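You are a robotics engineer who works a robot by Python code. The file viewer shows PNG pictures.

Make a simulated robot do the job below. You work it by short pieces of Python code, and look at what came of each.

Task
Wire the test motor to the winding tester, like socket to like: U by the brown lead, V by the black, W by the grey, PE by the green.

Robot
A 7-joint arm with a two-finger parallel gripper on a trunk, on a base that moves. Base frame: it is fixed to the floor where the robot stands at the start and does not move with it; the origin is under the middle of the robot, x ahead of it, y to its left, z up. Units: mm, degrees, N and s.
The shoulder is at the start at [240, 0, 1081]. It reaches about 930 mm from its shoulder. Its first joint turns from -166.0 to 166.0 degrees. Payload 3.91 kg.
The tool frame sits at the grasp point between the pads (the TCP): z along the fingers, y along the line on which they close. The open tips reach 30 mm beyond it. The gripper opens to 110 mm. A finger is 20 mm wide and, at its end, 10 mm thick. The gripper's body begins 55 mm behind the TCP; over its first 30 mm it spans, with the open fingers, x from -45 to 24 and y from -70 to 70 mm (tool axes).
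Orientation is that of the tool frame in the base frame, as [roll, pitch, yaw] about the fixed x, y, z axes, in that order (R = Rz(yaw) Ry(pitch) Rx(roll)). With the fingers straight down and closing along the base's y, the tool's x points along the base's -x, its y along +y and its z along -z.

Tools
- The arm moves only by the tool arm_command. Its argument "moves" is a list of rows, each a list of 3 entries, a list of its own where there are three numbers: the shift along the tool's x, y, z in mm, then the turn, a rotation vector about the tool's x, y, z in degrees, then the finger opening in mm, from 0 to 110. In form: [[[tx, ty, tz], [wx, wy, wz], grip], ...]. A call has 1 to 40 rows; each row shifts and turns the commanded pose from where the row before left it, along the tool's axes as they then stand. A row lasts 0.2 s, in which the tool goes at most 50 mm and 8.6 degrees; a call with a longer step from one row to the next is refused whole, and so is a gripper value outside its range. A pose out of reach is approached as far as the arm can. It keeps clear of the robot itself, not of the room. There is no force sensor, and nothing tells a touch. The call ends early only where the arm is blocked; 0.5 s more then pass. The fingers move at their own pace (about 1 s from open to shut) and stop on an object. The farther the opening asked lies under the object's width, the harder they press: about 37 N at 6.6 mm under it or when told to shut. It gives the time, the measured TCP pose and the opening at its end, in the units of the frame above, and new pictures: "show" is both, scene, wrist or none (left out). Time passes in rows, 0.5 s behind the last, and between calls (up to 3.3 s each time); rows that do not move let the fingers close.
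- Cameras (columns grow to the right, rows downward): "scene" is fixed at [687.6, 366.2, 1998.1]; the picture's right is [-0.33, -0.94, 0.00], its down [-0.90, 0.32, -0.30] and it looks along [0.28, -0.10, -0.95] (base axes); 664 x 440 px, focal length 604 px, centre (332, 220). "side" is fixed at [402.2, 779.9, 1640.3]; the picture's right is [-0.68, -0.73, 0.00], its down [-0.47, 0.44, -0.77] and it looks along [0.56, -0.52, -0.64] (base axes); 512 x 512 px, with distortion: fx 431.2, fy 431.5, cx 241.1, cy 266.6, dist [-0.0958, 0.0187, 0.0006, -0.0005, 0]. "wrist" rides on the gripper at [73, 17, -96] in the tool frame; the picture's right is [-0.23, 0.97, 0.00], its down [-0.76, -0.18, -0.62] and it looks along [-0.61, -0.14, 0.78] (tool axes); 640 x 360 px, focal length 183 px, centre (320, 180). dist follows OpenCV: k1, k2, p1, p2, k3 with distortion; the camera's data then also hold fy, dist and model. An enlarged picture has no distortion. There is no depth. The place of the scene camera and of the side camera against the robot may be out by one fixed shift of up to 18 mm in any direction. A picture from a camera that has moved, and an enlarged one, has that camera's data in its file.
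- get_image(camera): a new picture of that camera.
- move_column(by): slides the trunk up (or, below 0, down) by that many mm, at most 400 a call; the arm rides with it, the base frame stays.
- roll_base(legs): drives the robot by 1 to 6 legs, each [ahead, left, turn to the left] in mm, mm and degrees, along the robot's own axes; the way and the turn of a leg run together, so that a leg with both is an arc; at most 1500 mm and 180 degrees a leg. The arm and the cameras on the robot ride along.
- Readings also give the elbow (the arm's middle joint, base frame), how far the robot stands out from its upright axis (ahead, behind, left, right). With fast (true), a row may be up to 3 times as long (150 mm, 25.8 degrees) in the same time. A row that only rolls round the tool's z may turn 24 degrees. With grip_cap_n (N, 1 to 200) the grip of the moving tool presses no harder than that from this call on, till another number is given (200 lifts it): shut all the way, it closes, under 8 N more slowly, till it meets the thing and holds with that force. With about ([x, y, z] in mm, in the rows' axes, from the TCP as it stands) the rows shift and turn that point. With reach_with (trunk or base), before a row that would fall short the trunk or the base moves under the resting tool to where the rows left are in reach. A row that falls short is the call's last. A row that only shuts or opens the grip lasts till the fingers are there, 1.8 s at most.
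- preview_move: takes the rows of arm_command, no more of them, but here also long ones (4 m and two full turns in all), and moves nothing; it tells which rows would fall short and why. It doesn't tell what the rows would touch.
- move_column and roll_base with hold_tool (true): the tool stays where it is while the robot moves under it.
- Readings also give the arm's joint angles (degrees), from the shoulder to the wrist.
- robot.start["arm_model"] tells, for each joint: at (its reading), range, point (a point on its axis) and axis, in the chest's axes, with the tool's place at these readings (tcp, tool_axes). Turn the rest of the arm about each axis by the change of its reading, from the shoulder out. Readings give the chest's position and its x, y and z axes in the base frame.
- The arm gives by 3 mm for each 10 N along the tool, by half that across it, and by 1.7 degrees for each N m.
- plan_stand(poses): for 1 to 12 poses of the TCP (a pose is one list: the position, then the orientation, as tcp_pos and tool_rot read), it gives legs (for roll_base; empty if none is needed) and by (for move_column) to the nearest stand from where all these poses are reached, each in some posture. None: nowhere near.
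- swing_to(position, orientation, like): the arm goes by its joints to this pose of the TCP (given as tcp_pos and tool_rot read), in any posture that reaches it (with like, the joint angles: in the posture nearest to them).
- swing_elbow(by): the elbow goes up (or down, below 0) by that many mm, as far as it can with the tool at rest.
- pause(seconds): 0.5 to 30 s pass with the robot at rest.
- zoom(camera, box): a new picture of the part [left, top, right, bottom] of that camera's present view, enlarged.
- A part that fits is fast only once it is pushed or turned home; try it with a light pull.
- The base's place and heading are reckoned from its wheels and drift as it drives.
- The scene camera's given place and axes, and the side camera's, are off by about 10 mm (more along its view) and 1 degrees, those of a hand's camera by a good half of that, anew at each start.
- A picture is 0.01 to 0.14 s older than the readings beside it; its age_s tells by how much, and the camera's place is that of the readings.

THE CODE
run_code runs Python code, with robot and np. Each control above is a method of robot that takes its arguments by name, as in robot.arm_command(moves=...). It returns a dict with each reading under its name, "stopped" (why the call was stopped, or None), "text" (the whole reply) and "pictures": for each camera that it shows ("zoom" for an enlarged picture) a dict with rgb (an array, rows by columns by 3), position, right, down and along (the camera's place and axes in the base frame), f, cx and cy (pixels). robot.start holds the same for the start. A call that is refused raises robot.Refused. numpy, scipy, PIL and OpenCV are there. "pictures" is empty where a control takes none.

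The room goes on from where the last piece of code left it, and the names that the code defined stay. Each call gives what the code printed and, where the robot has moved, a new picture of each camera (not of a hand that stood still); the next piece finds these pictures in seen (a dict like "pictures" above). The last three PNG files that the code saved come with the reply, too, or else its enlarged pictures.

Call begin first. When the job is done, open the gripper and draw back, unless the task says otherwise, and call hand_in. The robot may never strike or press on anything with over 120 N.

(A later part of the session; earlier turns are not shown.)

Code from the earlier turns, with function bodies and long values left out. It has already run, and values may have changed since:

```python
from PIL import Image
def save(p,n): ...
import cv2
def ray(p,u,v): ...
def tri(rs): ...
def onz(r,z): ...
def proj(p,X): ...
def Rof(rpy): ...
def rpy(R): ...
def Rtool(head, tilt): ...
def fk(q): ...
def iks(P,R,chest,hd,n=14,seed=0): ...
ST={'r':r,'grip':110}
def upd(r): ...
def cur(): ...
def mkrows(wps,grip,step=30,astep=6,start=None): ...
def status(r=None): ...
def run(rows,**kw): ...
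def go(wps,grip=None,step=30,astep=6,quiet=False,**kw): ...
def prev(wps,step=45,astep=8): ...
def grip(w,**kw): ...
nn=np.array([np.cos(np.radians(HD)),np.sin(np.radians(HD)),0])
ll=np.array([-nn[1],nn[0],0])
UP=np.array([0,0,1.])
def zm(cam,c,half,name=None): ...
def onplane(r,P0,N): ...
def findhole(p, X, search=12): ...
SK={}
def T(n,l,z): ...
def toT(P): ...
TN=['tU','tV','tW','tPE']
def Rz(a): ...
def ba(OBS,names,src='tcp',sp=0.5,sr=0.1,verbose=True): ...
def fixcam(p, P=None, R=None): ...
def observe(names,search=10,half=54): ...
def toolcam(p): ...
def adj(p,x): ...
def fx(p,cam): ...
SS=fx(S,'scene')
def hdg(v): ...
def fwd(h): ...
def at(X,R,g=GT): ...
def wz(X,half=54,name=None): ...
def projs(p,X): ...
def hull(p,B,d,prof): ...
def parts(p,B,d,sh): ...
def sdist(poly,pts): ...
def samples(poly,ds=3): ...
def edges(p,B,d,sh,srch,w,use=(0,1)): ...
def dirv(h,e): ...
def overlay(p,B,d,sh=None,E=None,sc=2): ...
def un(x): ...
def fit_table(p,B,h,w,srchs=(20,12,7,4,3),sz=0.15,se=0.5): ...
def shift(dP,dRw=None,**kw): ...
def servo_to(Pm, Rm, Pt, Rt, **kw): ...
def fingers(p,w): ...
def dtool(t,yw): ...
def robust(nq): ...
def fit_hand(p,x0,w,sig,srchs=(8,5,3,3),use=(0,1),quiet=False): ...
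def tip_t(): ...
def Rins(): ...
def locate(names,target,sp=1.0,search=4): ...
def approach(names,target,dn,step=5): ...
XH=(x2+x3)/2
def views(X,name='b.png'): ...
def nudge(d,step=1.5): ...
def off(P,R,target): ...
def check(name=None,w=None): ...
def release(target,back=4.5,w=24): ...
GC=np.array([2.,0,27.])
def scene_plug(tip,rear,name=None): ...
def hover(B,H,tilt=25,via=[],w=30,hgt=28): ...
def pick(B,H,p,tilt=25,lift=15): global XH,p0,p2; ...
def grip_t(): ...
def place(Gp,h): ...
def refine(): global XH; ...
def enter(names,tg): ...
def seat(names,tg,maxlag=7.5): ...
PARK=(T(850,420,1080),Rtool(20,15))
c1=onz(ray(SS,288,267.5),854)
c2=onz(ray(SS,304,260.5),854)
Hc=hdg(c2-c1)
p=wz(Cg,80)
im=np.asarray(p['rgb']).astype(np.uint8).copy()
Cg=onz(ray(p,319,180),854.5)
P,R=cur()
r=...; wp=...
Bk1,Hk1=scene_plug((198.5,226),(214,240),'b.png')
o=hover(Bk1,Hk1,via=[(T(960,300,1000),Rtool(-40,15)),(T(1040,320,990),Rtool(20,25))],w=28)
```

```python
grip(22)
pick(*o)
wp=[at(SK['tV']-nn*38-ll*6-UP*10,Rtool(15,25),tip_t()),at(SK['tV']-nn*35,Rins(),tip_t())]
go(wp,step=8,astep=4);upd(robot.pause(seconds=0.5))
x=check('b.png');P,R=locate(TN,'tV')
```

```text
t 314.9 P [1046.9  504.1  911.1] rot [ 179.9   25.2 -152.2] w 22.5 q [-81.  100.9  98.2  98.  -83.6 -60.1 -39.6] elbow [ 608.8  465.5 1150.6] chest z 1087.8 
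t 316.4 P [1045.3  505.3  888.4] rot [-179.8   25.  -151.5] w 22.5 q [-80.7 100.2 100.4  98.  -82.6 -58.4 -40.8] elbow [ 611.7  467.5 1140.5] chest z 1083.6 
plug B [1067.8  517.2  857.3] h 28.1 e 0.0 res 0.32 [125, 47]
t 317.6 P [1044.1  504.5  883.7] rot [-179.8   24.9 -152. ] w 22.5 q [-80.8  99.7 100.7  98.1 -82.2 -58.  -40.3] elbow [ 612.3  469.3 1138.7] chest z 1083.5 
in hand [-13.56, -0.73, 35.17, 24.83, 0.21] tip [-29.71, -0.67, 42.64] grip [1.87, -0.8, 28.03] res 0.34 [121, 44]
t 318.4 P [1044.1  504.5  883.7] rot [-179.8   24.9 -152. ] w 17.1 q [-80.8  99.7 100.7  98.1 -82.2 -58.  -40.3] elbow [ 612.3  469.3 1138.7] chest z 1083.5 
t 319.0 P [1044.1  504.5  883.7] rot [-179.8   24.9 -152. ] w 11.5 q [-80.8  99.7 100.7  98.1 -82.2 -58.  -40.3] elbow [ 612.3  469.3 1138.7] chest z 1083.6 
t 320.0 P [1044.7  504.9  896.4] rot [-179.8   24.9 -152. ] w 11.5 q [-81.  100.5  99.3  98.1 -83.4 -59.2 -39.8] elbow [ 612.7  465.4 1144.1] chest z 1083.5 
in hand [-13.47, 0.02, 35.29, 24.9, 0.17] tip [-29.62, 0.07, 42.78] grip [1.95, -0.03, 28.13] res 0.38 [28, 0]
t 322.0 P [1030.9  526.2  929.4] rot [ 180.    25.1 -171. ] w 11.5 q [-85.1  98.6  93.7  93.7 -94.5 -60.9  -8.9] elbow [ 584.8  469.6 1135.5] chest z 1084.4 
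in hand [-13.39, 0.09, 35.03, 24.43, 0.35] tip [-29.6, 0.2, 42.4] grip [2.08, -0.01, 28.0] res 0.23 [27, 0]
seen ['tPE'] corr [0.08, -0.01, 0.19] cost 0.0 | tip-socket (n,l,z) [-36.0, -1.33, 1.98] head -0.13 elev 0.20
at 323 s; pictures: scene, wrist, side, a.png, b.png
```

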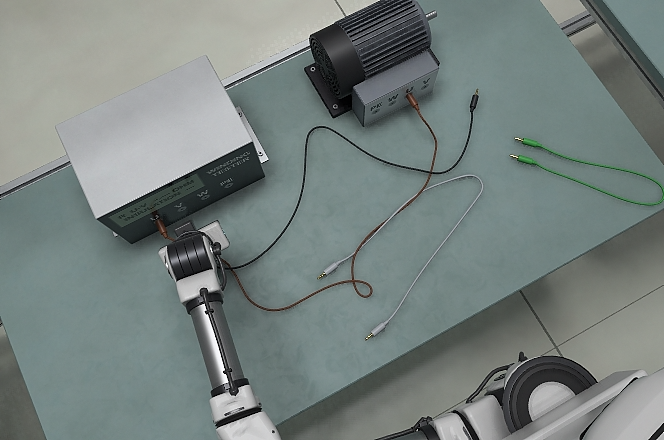

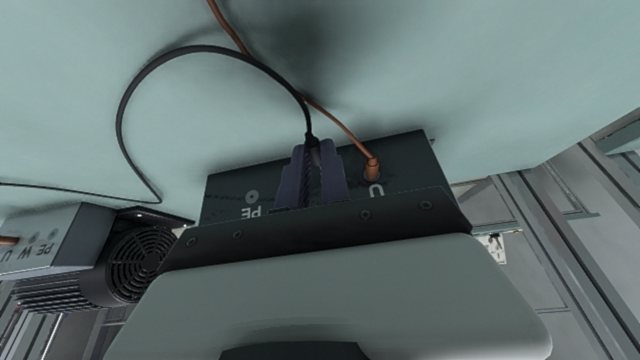

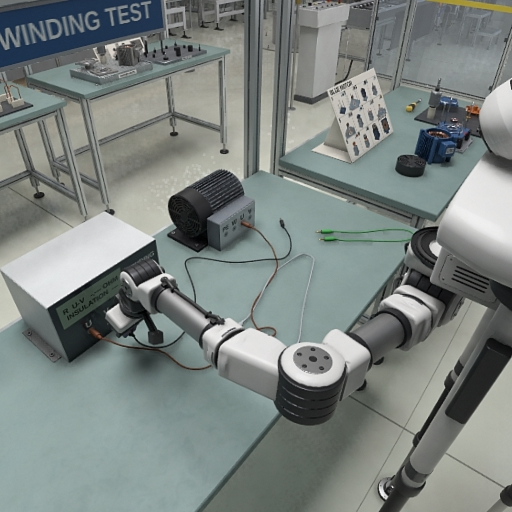

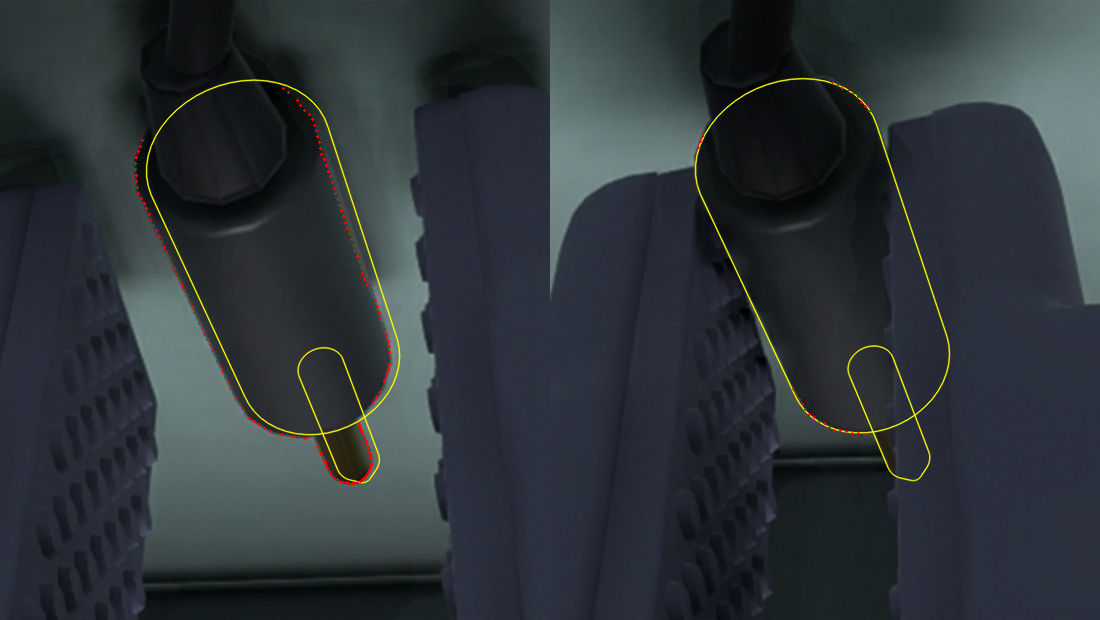

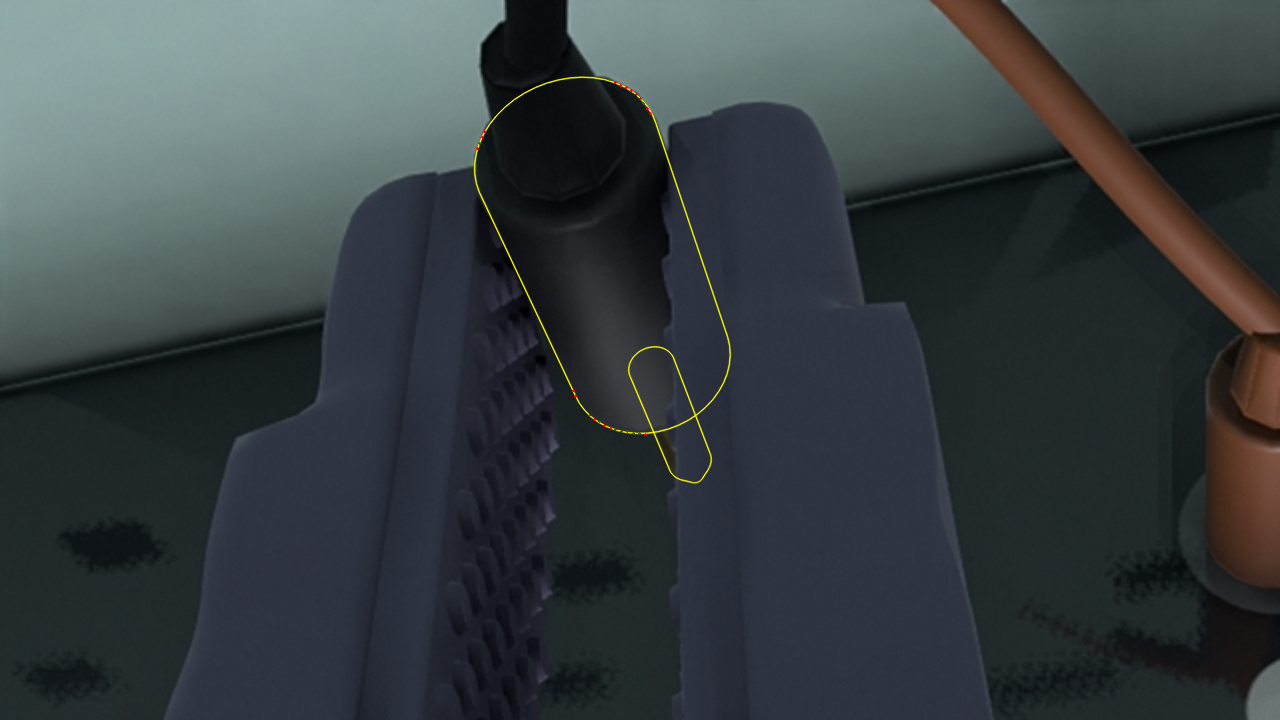

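```python
print(enter(['tW','tPE'],'tV'))
```

```text
seen ['tPE'] corr [0.08, -0.01, 0.18] cost 0.0 | tip-socket (n,l,z) [-36.0, -1.33, 1.98] head -0.13 elev 0.20
t 324.3 P [1046.8  530.1  926.3] rot [ 179.7   24.6 -171. ] w 11.5 q [-82.1  98.8  94.5  90.2 -95.2 -61.1  -8.2] elbow [ 603.6  469.2 1137.2] chest z 1083.9 
seen ['tPE'] corr [0.33, -0.28, 0.99] cost 0.6 | tip-socket (n,l,z) [-19.45, 0.18, 0.3] head 0.25 elev -0.29
t 326.1 P [1061.1  532.7  926.9] rot [-180.    25.  -171.4] w 11.5 q [-80.1  97.9  94.2  87.4 -95.3 -61.3  -6.8] elbow [ 616.1  470.  1129.7] chest z 1083.9 
seen ['tW', 'tPE'] corr [-0.19, 0.31, 0.25] cost 0.2 | tip-socket (n,l,z) [-5.54, -0.07, -0.02] head -0.24 elev 0.14
t 327.5 P [1064.5  532.6  927.1] rot [-180.    25.  -171.4] w 11.5 q [-79.5  97.8  94.1  86.6 -95.2 -61.5  -6.7] elbow [ 621.4  468.1 1128.6] chest z 1083.9 
seen ['tW', 'tPE'] corr [0.1, 0.5, 0.47] cost 0.3 | tip-socket (n,l,z) [-1.71, -0.27, 0.1] head -0.25 elev 0.13
t 329.3 P [1070.8  534.3  927. ] rot [-179.9   25.2 -171.3] w 11.5 q [-78.5  97.4  94.   85.2 -95.2 -61.6  -6.2] elbow [ 627.8  470.7 1129.3] chest z 1083.9 
seen ['tW', 'tPE'] corr [-0.53, -0.35, 0.27] cost 0.3 | tip-socket (n,l,z) [4.35, -0.0, 0.17] head -0.22 elev 0.28
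in hand [-13.55, 0.02, 35.44, 25.04, 0.26] tip [-29.68, 0.1, 42.97] grip [1.85, -0.06, 28.24] res 0.23 [27, 1]
True
at 329 s; pictures: scene, wrist, side, a.png, b.png
```

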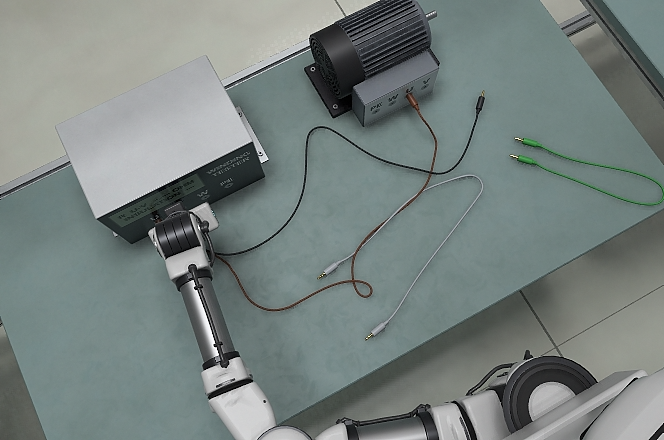

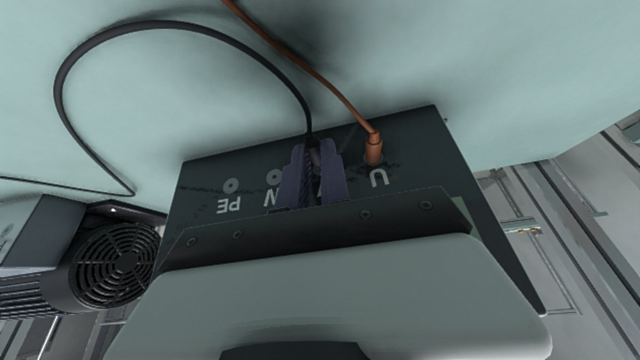

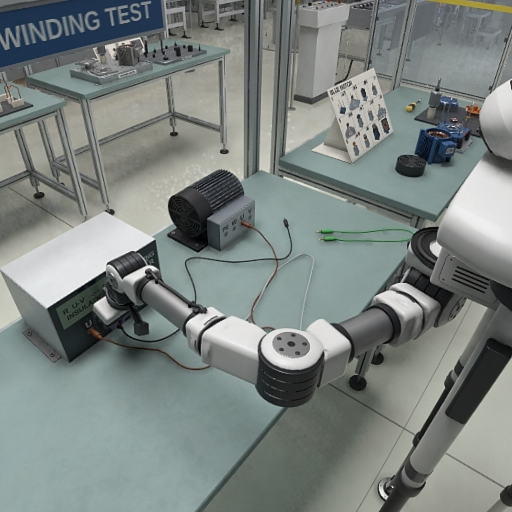

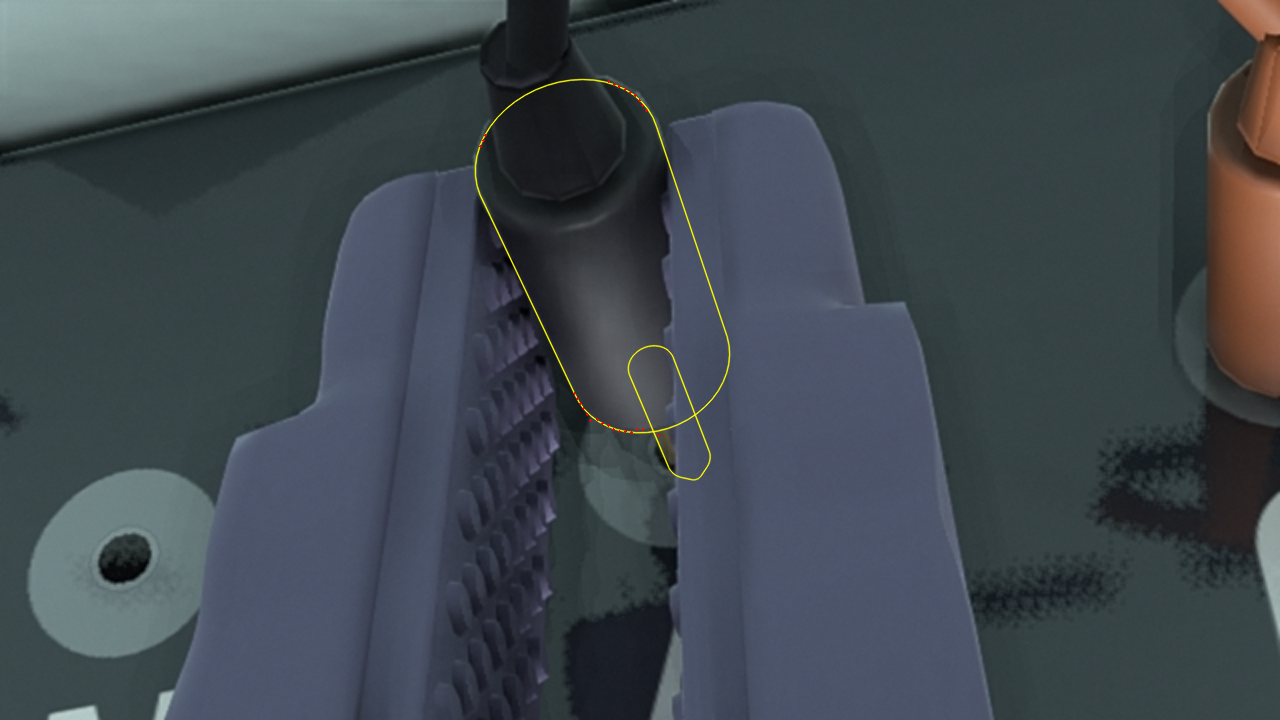

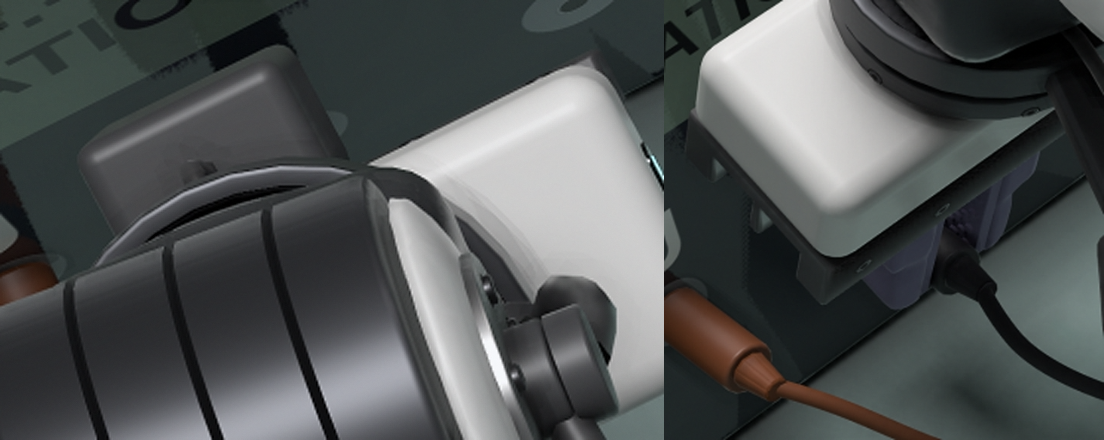

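```python
ok,lag=seat(['tW','tPE'],'tV');print(ok,lag)
if ok: release('tV',back=lag-1,w=22)
```

```text
seen ['tW', 'tPE'] corr [-0.53, -0.35, 0.27] cost 0.3 | tip-socket (n,l,z) [4.35, -0.0, 0.17] head -0.22 elev 0.28
t 331.0 P [1075.5  534.4  926.9] rot [-179.9   24.8 -171.4] w 11.5 q [-77.5  97.4  94.   84.  -95.3 -62.1  -6.1] elbow [ 634.6  466.2 1128.5] chest z 1083.9 
seen ['tW', 'tPE'] corr [0.05, 0.51, 0.32] cost 0.3 | tip-socket (n,l,z) [9.82, -0.27, -0.07] head -0.31 elev -0.10
      cmd 9.3 depth 9.8 lag -0.5
t 332.3 P [1078.7  534.6  927.1] rot [-179.8   24.7 -171.4] w 11.5 q [-76.9  97.9  94.6  83.2 -96.  -61.7  -5.7] elbow [ 635.8  465.5 1130.8] chest z 1084.1 
seen ['tW', 'tPE'] corr [-0.7, 0.41, -0.04] cost 0.5 | tip-socket (n,l,z) [12.53, -0.22, -0.13] head -0.27 elev -0.14
      cmd 13.3 depth 12.5 lag 0.8
t 333.4 P [1079.7  535.3  927. ] rot [ 180.    24.5 -171.4] w 11.5 q [-76.4  97.8  94.6  82.7 -96.1 -62.1  -5.7] elbow [ 641.9  463.7 1132.1] chest z 1084.2 
seen ['tW', 'tPE'] corr [0.61, -0.05, 0.27] cost 0.3 | tip-socket (n,l,z) [13.69, -0.04, 0.11] head -0.21 elev -0.41
      cmd 16.3 depth 13.7 lag 2.7
t 334.8 P [1082.1  534.8  927.4] rot [ 180.    24.5 -171.4] w 11.5 q [-76.   97.7  94.6  82.1 -96.1 -62.2  -5.4] elbow [ 641.7  464.7 1128.9] chest z 1084.2 
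seen ['tW', 'tPE'] corr [0.31, 0.66, 0.22] cost 0.3 | tip-socket (n,l,z) [16.34, -0.04, 0.09] head -0.23 elev -0.39
      cmd 18.8 depth 16.3 lag 2.5
t 335.9 P [1085.4  535.   927.4] rot [-179.9   24.5 -171.5] w 11.5 q [-75.7  97.6  94.6  81.7 -96.2 -62.3  -5.2] elbow [ 642.1  467.9 1129.1] chest z 1084.2 
seen ['tW', 'tPE'] corr [-0.08, 0.27, -0.02] cost 0.1 | tip-socket (n,l,z) [18.15, -0.09, 0.02] head -0.36 elev -0.39
      cmd 20.8 depth 18.1 lag 2.7
t 336.9 P [1086.   535.5  928.2] rot [-180.    24.4 -171.6] w 11.4 q [-75.5  97.6  94.5  81.4 -96.2 -62.5  -5.1] elbow [ 644.4  466.8 1129.7] chest z 1084.2 
seen ['tW', 'tPE'] corr [-0.43, 0.47, -0.24] cost 0.4 | tip-socket (n,l,z) [18.83, -0.22, -0.09] head -0.38 elev -0.52
      cmd 22.8 depth 18.8 lag 4.0
t 337.9 P [1086.2  535.6  928.3] rot [-179.8   23.9 -171.3] w 11.4 q [-75.2  97.6  94.5  80.9 -96.4 -62.9  -5. ] elbow [ 647.9  464.2 1128.1] chest z 1084.3 
seen ['tW', 'tPE'] corr [-0.41, -0.1, 0.24] cost 0.2 | tip-socket (n,l,z) [18.56, -0.03, -0.25] head -0.23 elev -1.00
      cmd 24.8 depth 18.6 lag 6.3
in hand [-13.57, -0.03, 35.11, 24.56, 0.07] tip [-29.76, -0.0, 42.51] grip [1.89, -0.05, 28.04] res 0.28 [28, 0]
t 339.7 P [1085.7  535.3  927.6] rot [ 179.8   25.1 -171.3] w 11.4 q [-76.2  97.5  94.3  82.4 -95.4 -61.7  -5.9] elbow [ 640.7  464.5 1129.4] chest z 1083.8 
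seen ['tW', 'tPE'] corr [-0.34, 0.9, -0.47] cost 0.6 | tip-socket (n,l,z) [18.59, -0.03, -0.04] head -0.08 elev 0.18
t 341.6 P [1086.2  535.6  928.1] rot [-179.9   23.9 -171.4] w 11.4 q [-75.2  97.3  94.3  81.  -96.  -63.1  -5.1] elbow [ 645.8  465.  1127.2] chest z 1084.0 
seen ['tW', 'tPE'] corr [-0.48, 0.56, -0.22] cost 0.4 | tip-socket (n,l,z) [18.78, -0.1, -0.46] head -0.25 elev -0.96
home 18.6, under pull 18.6, pressed again 18.8
in hand [-13.54, -0.03, 34.93, 24.31, 0.0] tip [-29.76, -0.03, 42.26] grip [1.95, -0.03, 27.93] res 0.29 [28, 0]
True 6.283423107258713
t 343.2 P [1085.9  535.4  927.7] rot [-180.    24.7 -171.5] w 11.4 q [-75.8  97.2  94.1  81.8 -95.5 -62.4  -5.5] elbow [ 643.9  464.2 1124.8] chest z 1085.5 
t 344.1 P [1086.3  536.3  926.4] rot [-179.7   25.1 -171.3] w 21.4 q [-75.7  97.   94.   81.6 -95.5 -62.   -5.4] elbow [ 643.4  465.5 1126.9] chest z 1085.4 
t 345.5 P [1070.2  534.1  962.1] rot [-179.7   25.1 -171.3] w 21.4 q [-78.5  99.6  91.7  84.5 -97.6 -64.2  -5.7] elbow [ 626.   466.1 1148.9] chest z 1086.4 
t 346.7 P [1070.1  534.1  962.3] rot [-179.7   25.1 -171.3] w 59.4 q [-78.5  99.7  91.6  84.5 -97.6 -64.3  -5.7] elbow [ 626.   466.1 1148.9] chest z 1086.4 
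barrel front - socket [-0.6  0.2  0. ] [ 8.9 -0.7]
at 347 s; pictures: scene, wrist, side, a.png
```

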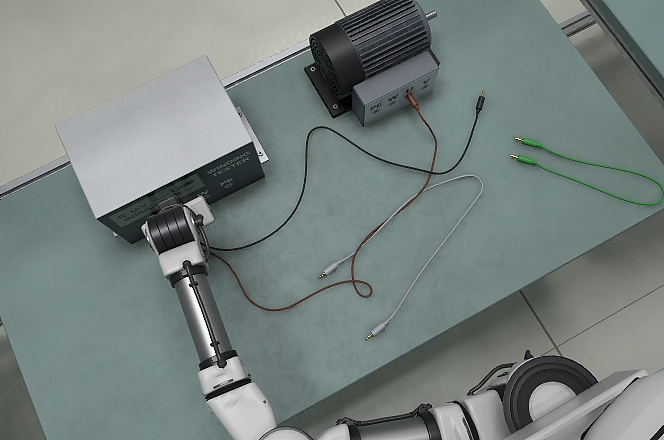

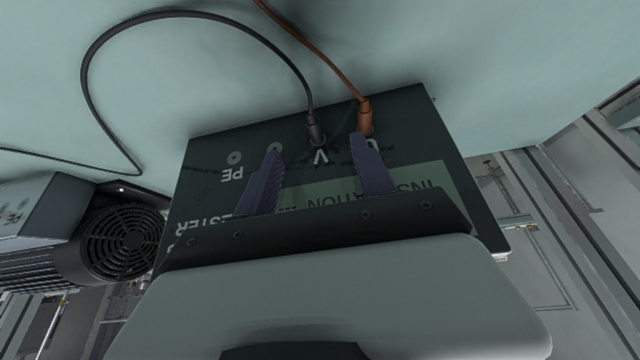

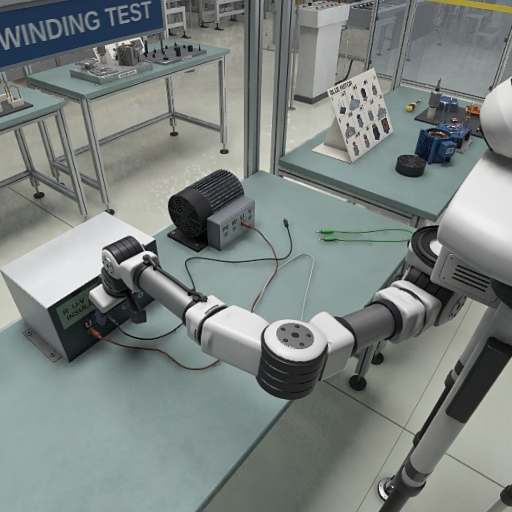

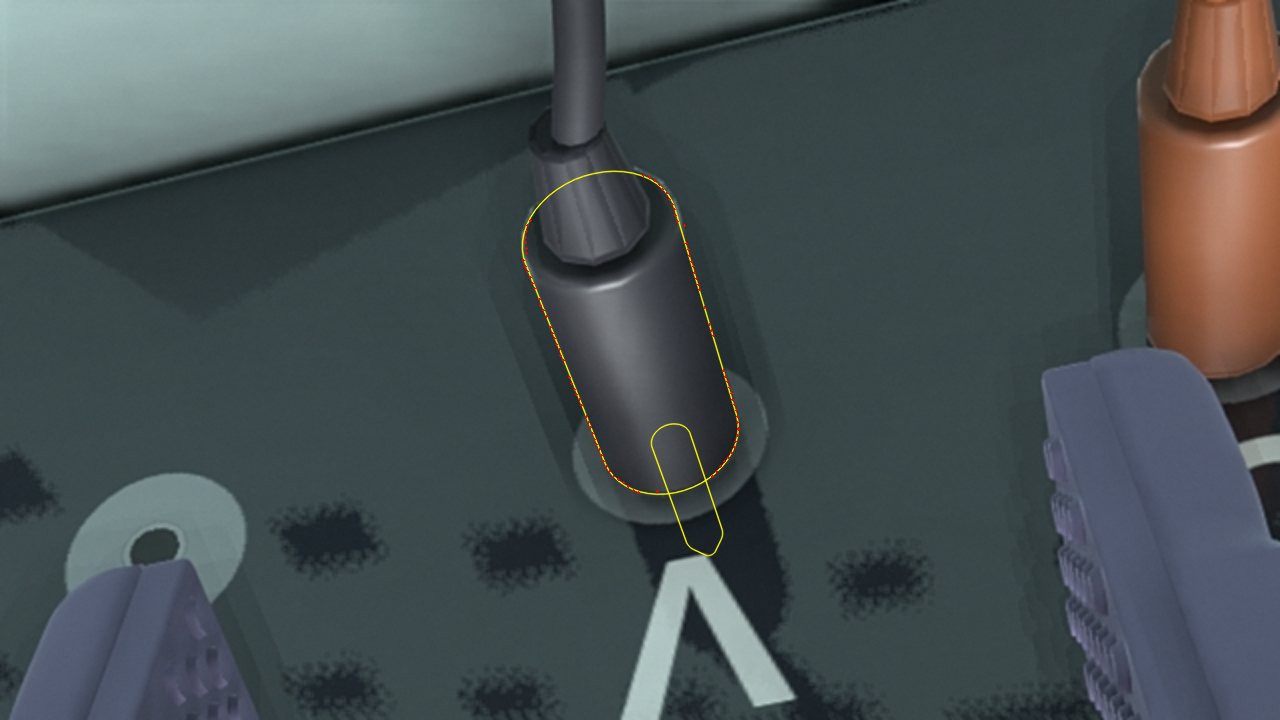

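```python
shift(UP*40-nn*70,step=20)
Bk2,Hk2=scene_plug((484.5,90),(478.5,111),'b.png')
o=hover(Bk2,Hk2,via=[(T(1030,50,1020),Rtool(0,25)),(T(1050,-230,1000),Rtool(-20,25))],w=28)
```

```text
t 348.1 P [1000.9  521.3 1002.6] rot [-179.7   25.2 -171.3] w 59.4 q [ -90.1  103.3   86.8   96.7 -100.8  -66.5   -7.2] elbow [ 555.4  463.4 1170.1] chest z 1085.9 
plug B [1152.5 -112.7  857.4] h -37.0 e 0.0 res 0.08 [59, 50]
   table frame [1120.7 -291.6  857.4]
every row is in reach
t 354.0 P [1130.5  -96.5  909.3] rot [179.9  24.7 143. ] w 28.3 q [-23.4  97.7  94.8 101.6 -82.4 -63.1 -35.4] elbow [ 898.6  276.4 1134.1] chest z 1086.2 
plug B [1152.4 -111.3  857.4] h -36.7 e 0.1 res 0.34 [128, 60]
at 354 s; pictures: scene, wrist, side, b.png, a.png
```

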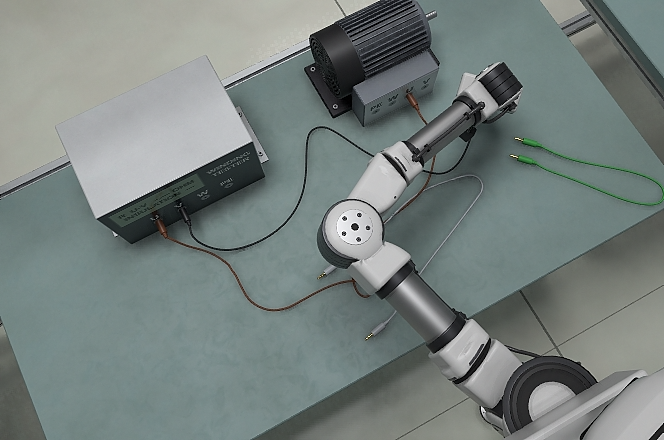

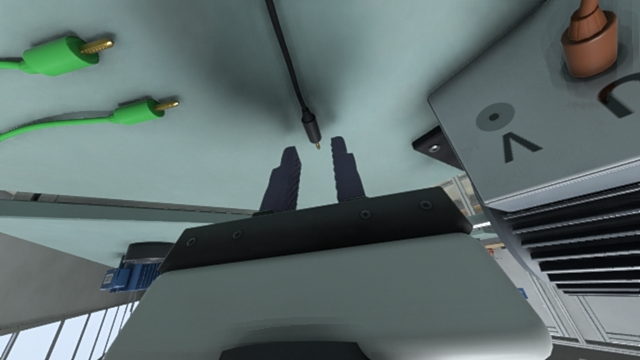

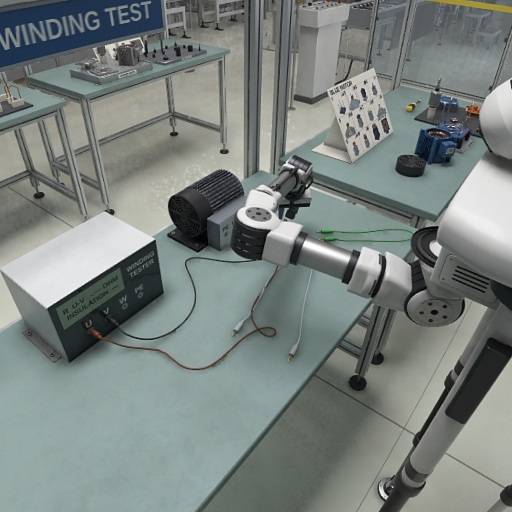

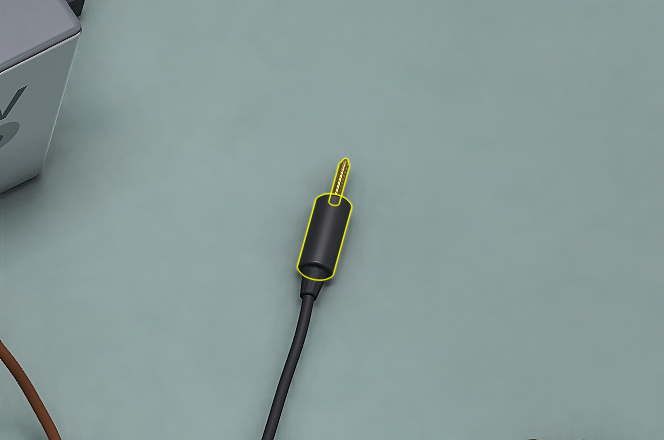

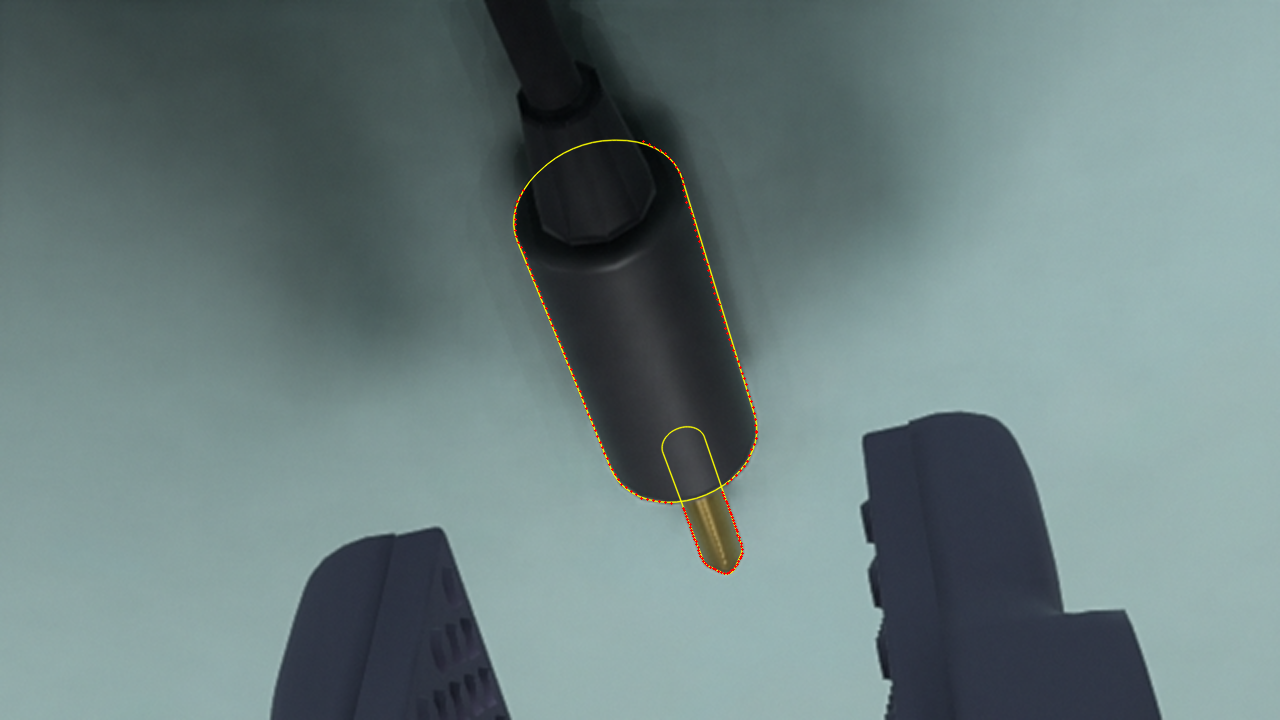

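```python
pick(*o)
P,R=cur()
wp=[(P+UP*30,R),at(SK['mV']-nn*50-ll*30+UP*5,Rtool(0,25),tip_t()),at(SK['mV']-nn*40,Rins(),tip_t())]
go(wp,step=10,astep=4);upd(robot.pause(seconds=0.5))
x=check()
if np.linalg.norm((x-XH)[:3])<1.2:
    refine();print(enter(['mW','mPE'],'mV'))
```

```text
t 355.9 P [1131.3  -95.7  888.6] rot [-179.6   24.9  143.2] w 28.3 q [-23.5  95.7  96.1 101.7 -80.3 -61.8 -35.8] elbow [ 896.3  278.  1115.8] chest z 1086.1 
plug B [1152.2 -112.   857.4] h -36.7 e 0.2 res 0.37 [126, 49]
t 357.3 P [1130.4  -96.1  883.3] rot [179.7  25.2 143.6] w 28.3 q [-23.4  95.5  96.8 102.4 -78.6 -61.6 -37.5] elbow [ 898.2  276.9 1115.7] chest z 1086.1 
in hand [-13.85, 0.33, 35.35, 24.84, -0.28] tip [-30.0, 0.24, 42.83] grip [1.58, 0.41, 28.21] res 0.35 [124, 44]
t 358.1 P [1130.4  -96.1  883.3] rot [179.7  25.2 143.6] w 17.4 q [-23.4  95.5  96.8 102.4 -78.6 -61.6 -37.5] elbow [ 898.2  276.9 1115.7] chest z 1086.1 
t 358.9 P [1130.4  -96.1  883.3] rot [179.7  25.1 143.6] w 11.9 q [-23.4  95.5  96.8 102.4 -78.6 -61.6 -37.5] elbow [ 898.2  276.9 1115.7] chest z 1086.1 
t 359.9 P [1129.4  -94.   897.9] rot [179.7  25.2 143.6] w 11.9 q [-23.6  97.1  95.8 102.4 -80.6 -62.2 -37. ] elbow [ 896.7  277.4 1124.7] chest z 1084.3 
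in hand [-13.89, 0.0, 35.35, 24.86, 0.07] tip [-30.04, 0.02, 42.84] grip [1.54, -0.02, 28.21] res 0.25 [27, 2]
t 364.0 P [1112.2   -9.1  927.3] rot [ 180.    24.8 -171.5] w 11.9 q [-28.8 103.9  95.9 110.2 -76.1 -76.1 -84.2] elbow [ 875.1  300.2 1171. ] chest z 1087.7 
in hand [-13.8, 0.02, 35.39, 24.78, 0.11] tip [-29.97, 0.06, 42.85] grip [1.63, -0.01, 28.26] res 0.12 [29, 2]
in hand [-13.8, 0.01, 35.4, 24.85, 0.06] tip [-29.95, 0.03, 42.88] grip [1.62, -0.01, 28.26] res 0.15 [28, 2]
seen ['mW', 'mPE'] corr [0.17, -1.38, -0.02] cost 1.1 | tip-socket (n,l,z) [-39.53, -2.22, 0.14] head -0.51 elev -0.06
t 366.2 P [1131.5   -5.6  927.1] rot [-180.    24.8 -171. ] w 11.9 q [-28.1 103.   96.1 106.6 -76.1 -75.8 -81.7] elbow [ 878.   299.9 1167.1] chest z 1087.7 
seen ['mW', 'mPE'] corr [0.57, -0.56, 0.02] cost 0.4 | tip-socket (n,l,z) [-20.13, 0.18, -0.11] head 0.03 elev -0.08
t 368.4 P [1145.6   -2.6  926.5] rot [ 179.9   24.8 -171. ] w 11.9 q [-27.3 103.7  96.6 103.5 -77.3 -74.8 -79.4] elbow [ 879.8  293.4 1165.4] chest z 1084.1 
seen ['mW', 'mPE'] corr [0.15, -0.87, -0.02] cost 0.5 | tip-socket (n,l,z) [-4.54, 0.52, -0.31] head 0.08 elev -0.06
t 369.4 P [1147.8   -3.4  926.1] rot [ 180.    24.7 -171.1] w 11.9 q [-27.2 103.6  96.6 103.  -77.3 -74.7 -79. ] elbow [ 878.4  291.6 1163.4] chest z 1084.1 
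seen ['mW', 'mPE'] corr [0.59, 0.41, 0.77] cost 0.6 | tip-socket (n,l,z) [-2.23, 0.17, 0.07] head -0.01 elev -0.11
t 371.1 P [1154.8   -1.8  927.1] rot [ 180.    24.8 -170.9] w 11.9 q [-26.7 103.3  96.6 101.6 -77.3 -74.7 -78.1] elbow [ 882.8  291.4 1161.9] chest z 1084.1 
seen ['mW', 'mPE'] corr [0.45, -1.05, -0.53] cost 0.8 | tip-socket (n,l,z) [4.72, 0.11, 0.13] head 0.13 elev -0.00
in hand [-13.89, 0.2, 34.9, 24.05, 0.43] tip [-30.15, 0.33, 42.16] grip [1.63, 0.07, 27.97] res 0.38 [28, 0]
True
at 371 s; pictures: scene, wrist, side, a.png, b.png
```

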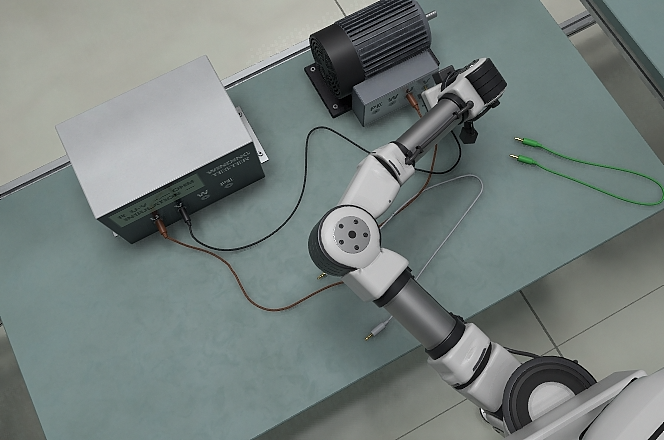

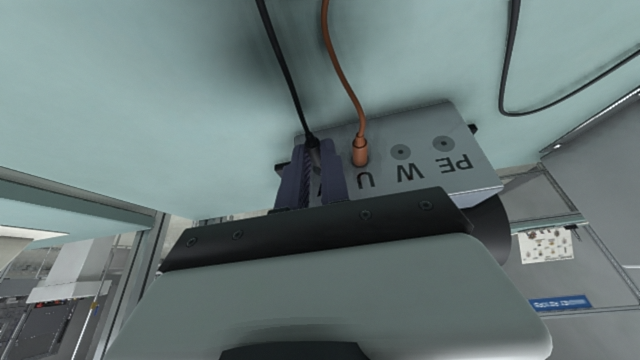

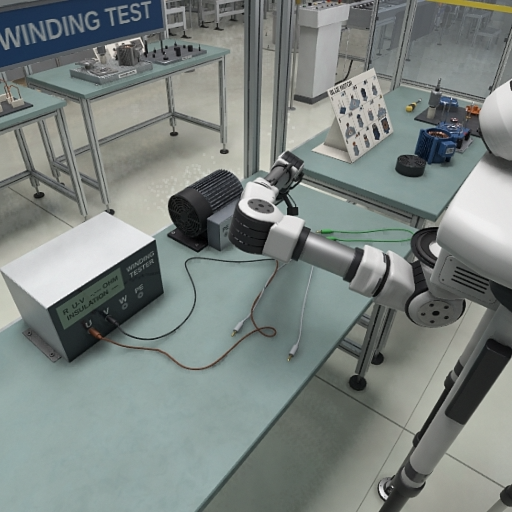

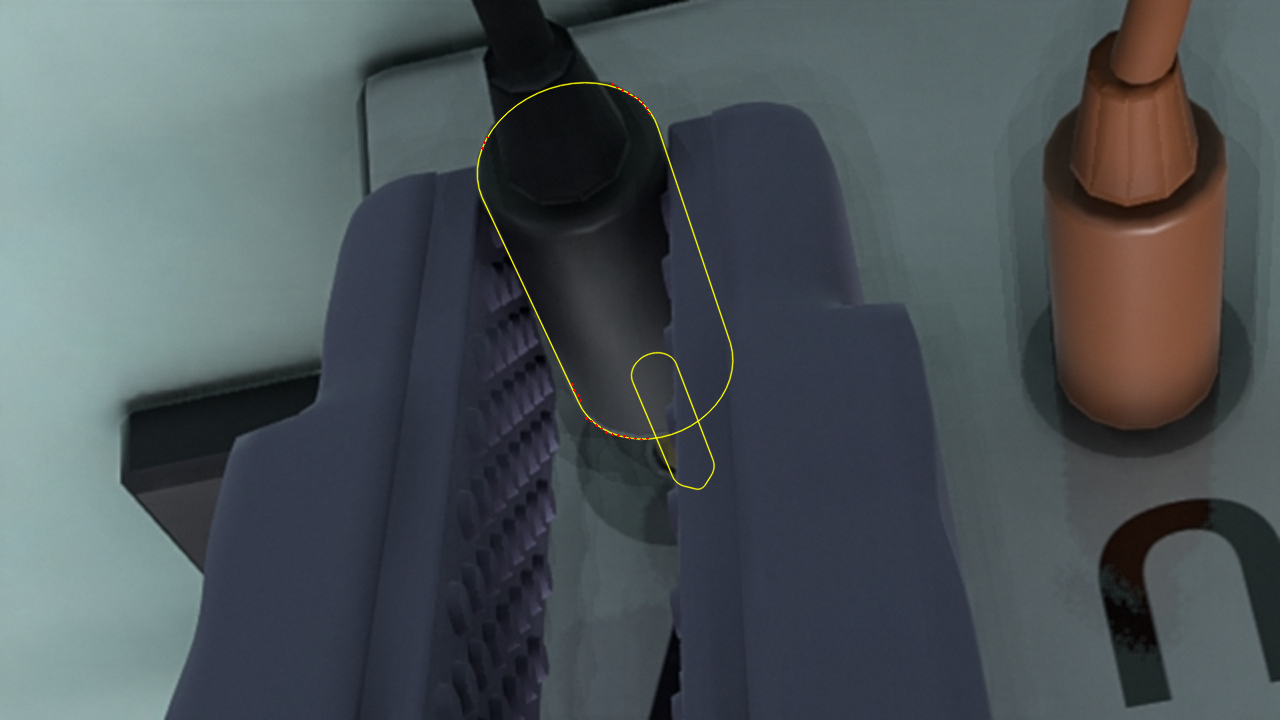

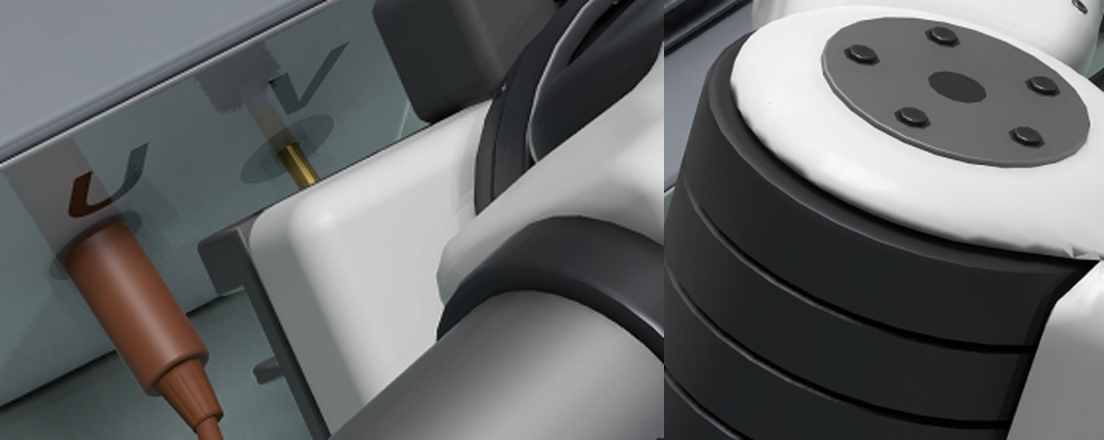

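```python
ok,lag=seat(['mW','mPE'],'mV');print(ok,lag)
if ok:
    release('mV',back=lag-1,w=20)
    go([(T(1060,-150,1030),Rtool(9,25)),(T(950,200,1080),Rtool(15,20)),PARK])
    s3=fx(zm('scene',(410,245),130,'c.png'),'scene')
```

```text
seen ['mW', 'mPE'] corr [0.45, -1.05, -0.53] cost 0.8 | tip-socket (n,l,z) [4.72, 0.11, 0.13] head 0.13 elev -0.00
t 372.7 P [1160.1    0.2  927. ] rot [-180.    24.6 -171.1] w 11.9 q [-26.4 103.1  96.6 100.5 -77.6 -74.7 -77.2] elbow [ 884.2  289.7 1160.8] chest z 1084.1 
seen ['mW', 'mPE'] corr [0.02, -0.64, -0.02] cost 0.2 | tip-socket (n,l,z) [9.13, 0.12, 0.18] head 0.03 elev -0.29
      cmd 9.7 depth 9.1 lag 0.6
t 374.1 P [1163.6   -0.5  927.7] rot [-180.    24.4 -171.1] w 11.9 q [-26.2 102.9  96.6  99.7 -77.7 -74.8 -76.6] elbow [ 886.2  291.3 1161.9] chest z 1084.1 
seen ['mW', 'mPE'] corr [0.05, -0.06, -0.54] cost 0.2 | tip-socket (n,l,z) [12.02, 0.02, 0.34] head 0.02 elev -0.41
      cmd 13.7 depth 12.0 lag 1.7
t 375.3 P [1164.3   -0.1  927.5] rot [ 179.9   24.1 -171.1] w 11.9 q [-26.  102.7  96.5  99.1 -78.1 -74.9 -76.1] elbow [ 883.3  289.2 1162.1] chest z 1083.9 
seen ['mW', 'mPE'] corr [0.32, -0.06, 0.17] cost 0.1 | tip-socket (n,l,z) [13.64, 0.05, 0.12] head 0.09 elev -0.78
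      cmd 16.7 depth 13.6 lag 3.1
t 376.5 P [1167.3   -0.3  928.1] rot [ 180.    24.2 -171.2] w 11.9 q [-25.9 102.6  96.5  98.6 -78.  -74.8 -75.6] elbow [ 882.9  287.8 1155.5] chest z 1083.9 
seen ['mW', 'mPE'] corr [-0.3, 0.08, -0.17] cost 0.1 | tip-socket (n,l,z) [16.34, 0.05, 0.19] head -0.07 elev -0.67
      cmd 19.2 depth 16.3 lag 2.9
t 377.8 P [1169.     1.   927.9] rot [ 179.9   24.1 -171.1] w 11.9 q [-25.7 102.5  96.5  98.1 -78.  -74.9 -75.3] elbow [ 887.1  284.6 1156.2] chest z 1083.9 
seen ['mW', 'mPE'] corr [0.27, -0.42, 0.05] cost 0.1 | tip-socket (n,l,z) [18.22, 0.06, 0.09] head 0.02 elev -0.71
      cmd 21.2 depth 18.2 lag 3.0
t 378.8 P [1169.1    1.   928. ] rot [ 179.9   23.9 -171.2] w 11.9 q [-25.6 102.4  96.4  97.9 -78.3 -75.  -75. ] elbow [ 887.9  283.8 1155.4] chest z 1083.9 
seen ['mW', 'mPE'] corr [0.07, -0.36, 0.41] cost 0.2 | tip-socket (n,l,z) [18.25, 0.02, 0.04] head -0.05 elev -0.99
      cmd 23.2 depth 18.2 lag 5.0
in hand [-13.83, -0.03, 35.12, 24.44, -0.02] tip [-30.04, -0.04, 42.49] grip [1.64, -0.02, 28.09] res 0.26 [28, 0]
t 380.6 P [1168.7    1.1  927.4] rot [-179.9   24.9 -171. ] w 11.9 q [-26.1 102.4  96.4  99.  -77.1 -74.6 -76. ] elbow [ 887.1  286.1 1155.6] chest z 1083.2 
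seen ['mW', 'mPE'] corr [0.46, -0.3, -0.18] cost 0.2 | tip-socket (n,l,z) [18.12, -0.05, 0.37] head -0.05 elev 0.04
t 382.3 P [1169.1    1.   927.9] rot [ 179.8   24.  -171.2] w 11.9 q [-25.6 102.4  96.8  97.9 -78.1 -74.6 -75.2] elbow [ 886.8  287.9 1159.3] chest z 1085.5 
seen ['mW', 'mPE'] corr [0.04, -1.15, -0.53] cost 0.8 | tip-socket (n,l,z) [18.33, -0.01, -0.02] head -0.03 elev -0.93
home 18.2, under pull 18.1, pressed again 18.3
in hand [-13.81, -0.02, 35.07, 24.37, 0.01] tip [-30.03, -0.02, 42.41] grip [1.67, -0.03, 28.06] res 0.24 [29, 0]
True 4.9686517661610985
t 383.5 P [1168.9    1.   927.6] rot [-179.9   24.4 -171.1] w 11.9 q [-25.8 102.4  96.8  98.4 -77.5 -74.5 -75.7] elbow [ 887.2  287.3 1161. ] chest z 1085.9 
t 384.3 P [1171.7    0.9  927.3] rot [-179.8   24.7 -171. ] w 19.7 q [-25.9 102.3  96.8  98.4 -77.1 -74.2 -75.8] elbow [ 887.2  287.3 1161. ] chest z 1085.9 
t 385.5 P [1154.3   -2.2  962.9] rot [-179.8   24.8 -171. ] w 19.7 q [-27.4 105.3  93.6 101.5 -80.1 -76.6 -76.7] elbow [ 878.5  291.2 1180.5] chest z 1087.4 
t 386.8 P [1154.5   -2.4  962.8] rot [-179.8   24.8 -171. ] w 59.6 q [-27.4 105.3  93.6 101.4 -80.1 -76.7 -76.7] elbow [ 878.5  291.2 1180.5] chest z 1087.4 
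barrel front - socket [ 0.5  0.2 -0.1] [ 9.  -0.2]
t 392.5 P [ 769.7  546.3 1080.9] rot [ 179.8   15.3 -160.2] w 59.6 q [-114.6   95.7   63.7  107.6 -102.1  -97.9   -7.4] elbow [ 405.4  426.3 1131.5] chest z 1079.3
at 392 s; pictures: scene, wrist, side, a.png, c.png
```

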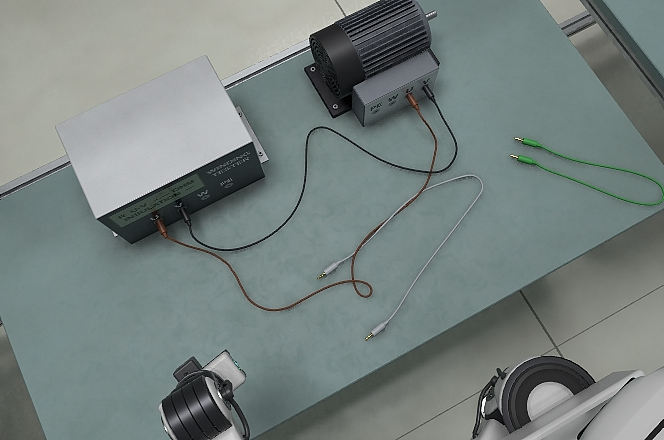

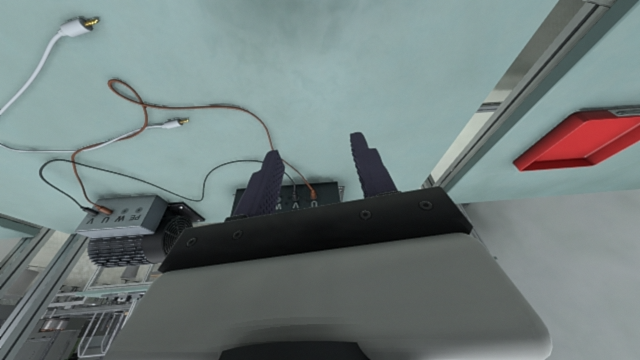

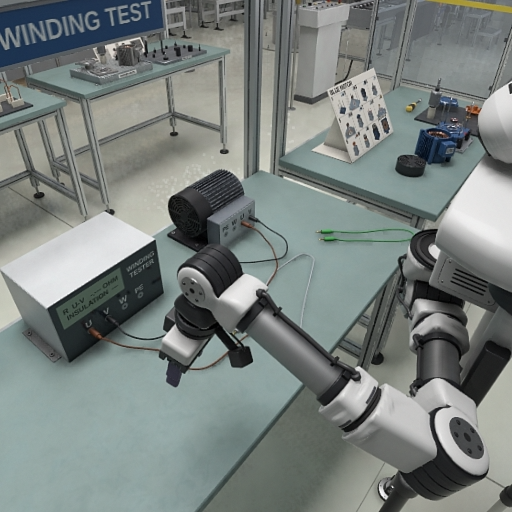

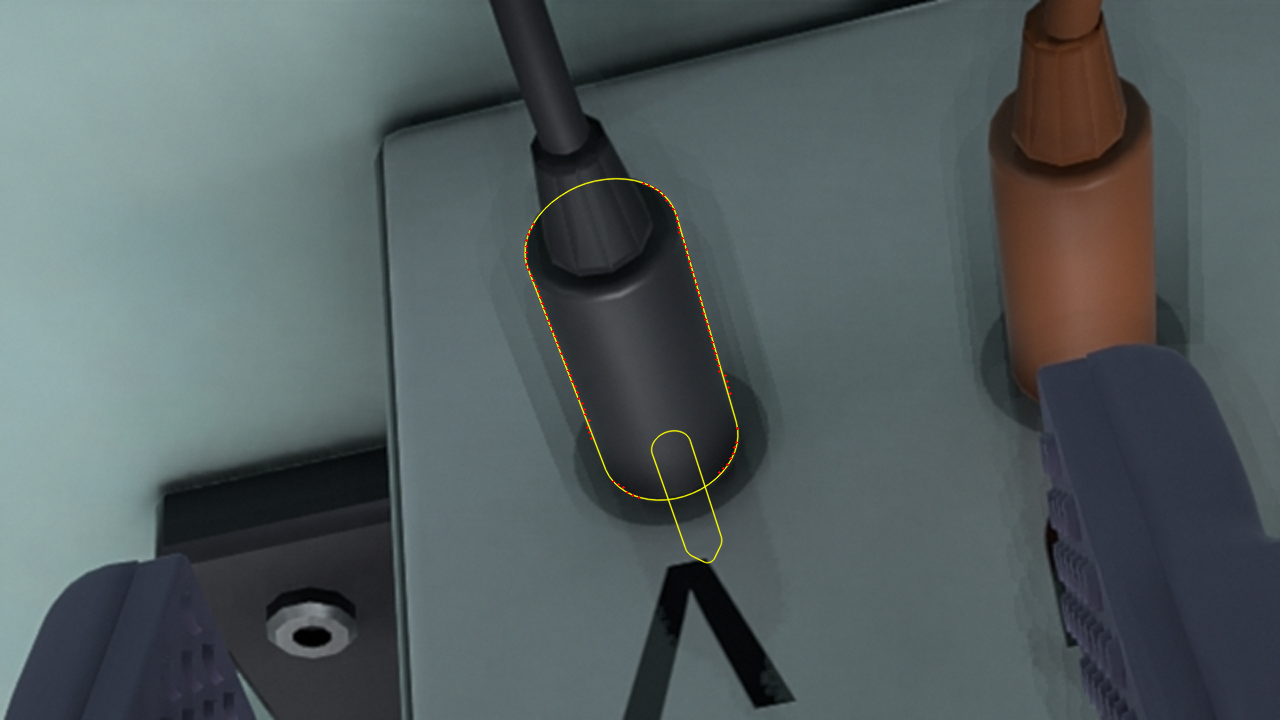

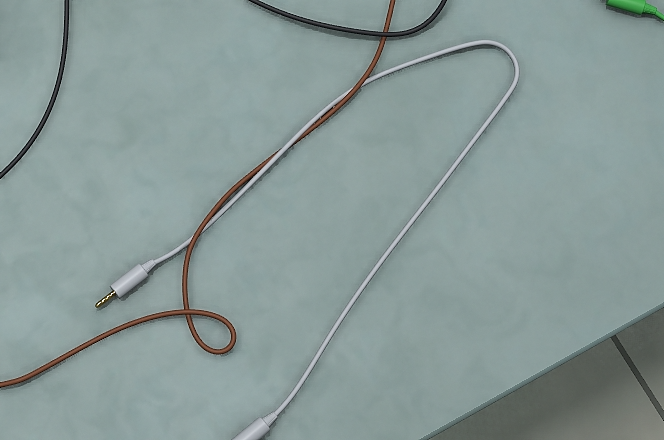

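```python
Bg1,Hg1=scene_plug((318,278.5),(336.5,265.5),'b.png')
o=hover(Bg1,Hg1,via=[(T(950,300,1020),Rtool(60,22))],w=26)
```

```text
plug B [908.9 319.9 857.4] h 108.5 e -0.0 res 0.30 [65, 70]
   table frame [947.8 173.7 857.4]
every row is in reach
t 396.8 P [919.3 297.4 911.9] rot [179.5  24.8 -71.2] w 25.7 q [ -69.4  105.1   95.   126.9  -89.5  -99.9 -155.6] elbow [ 682.2  445.1 1171.6] chest z 1080.4 
plug B [907.8 321.8 857.5] h 108.8 e 0.2 res 0.76 [123, 58]
at 397 s; pictures: scene, wrist, side, b.png, a.png
```

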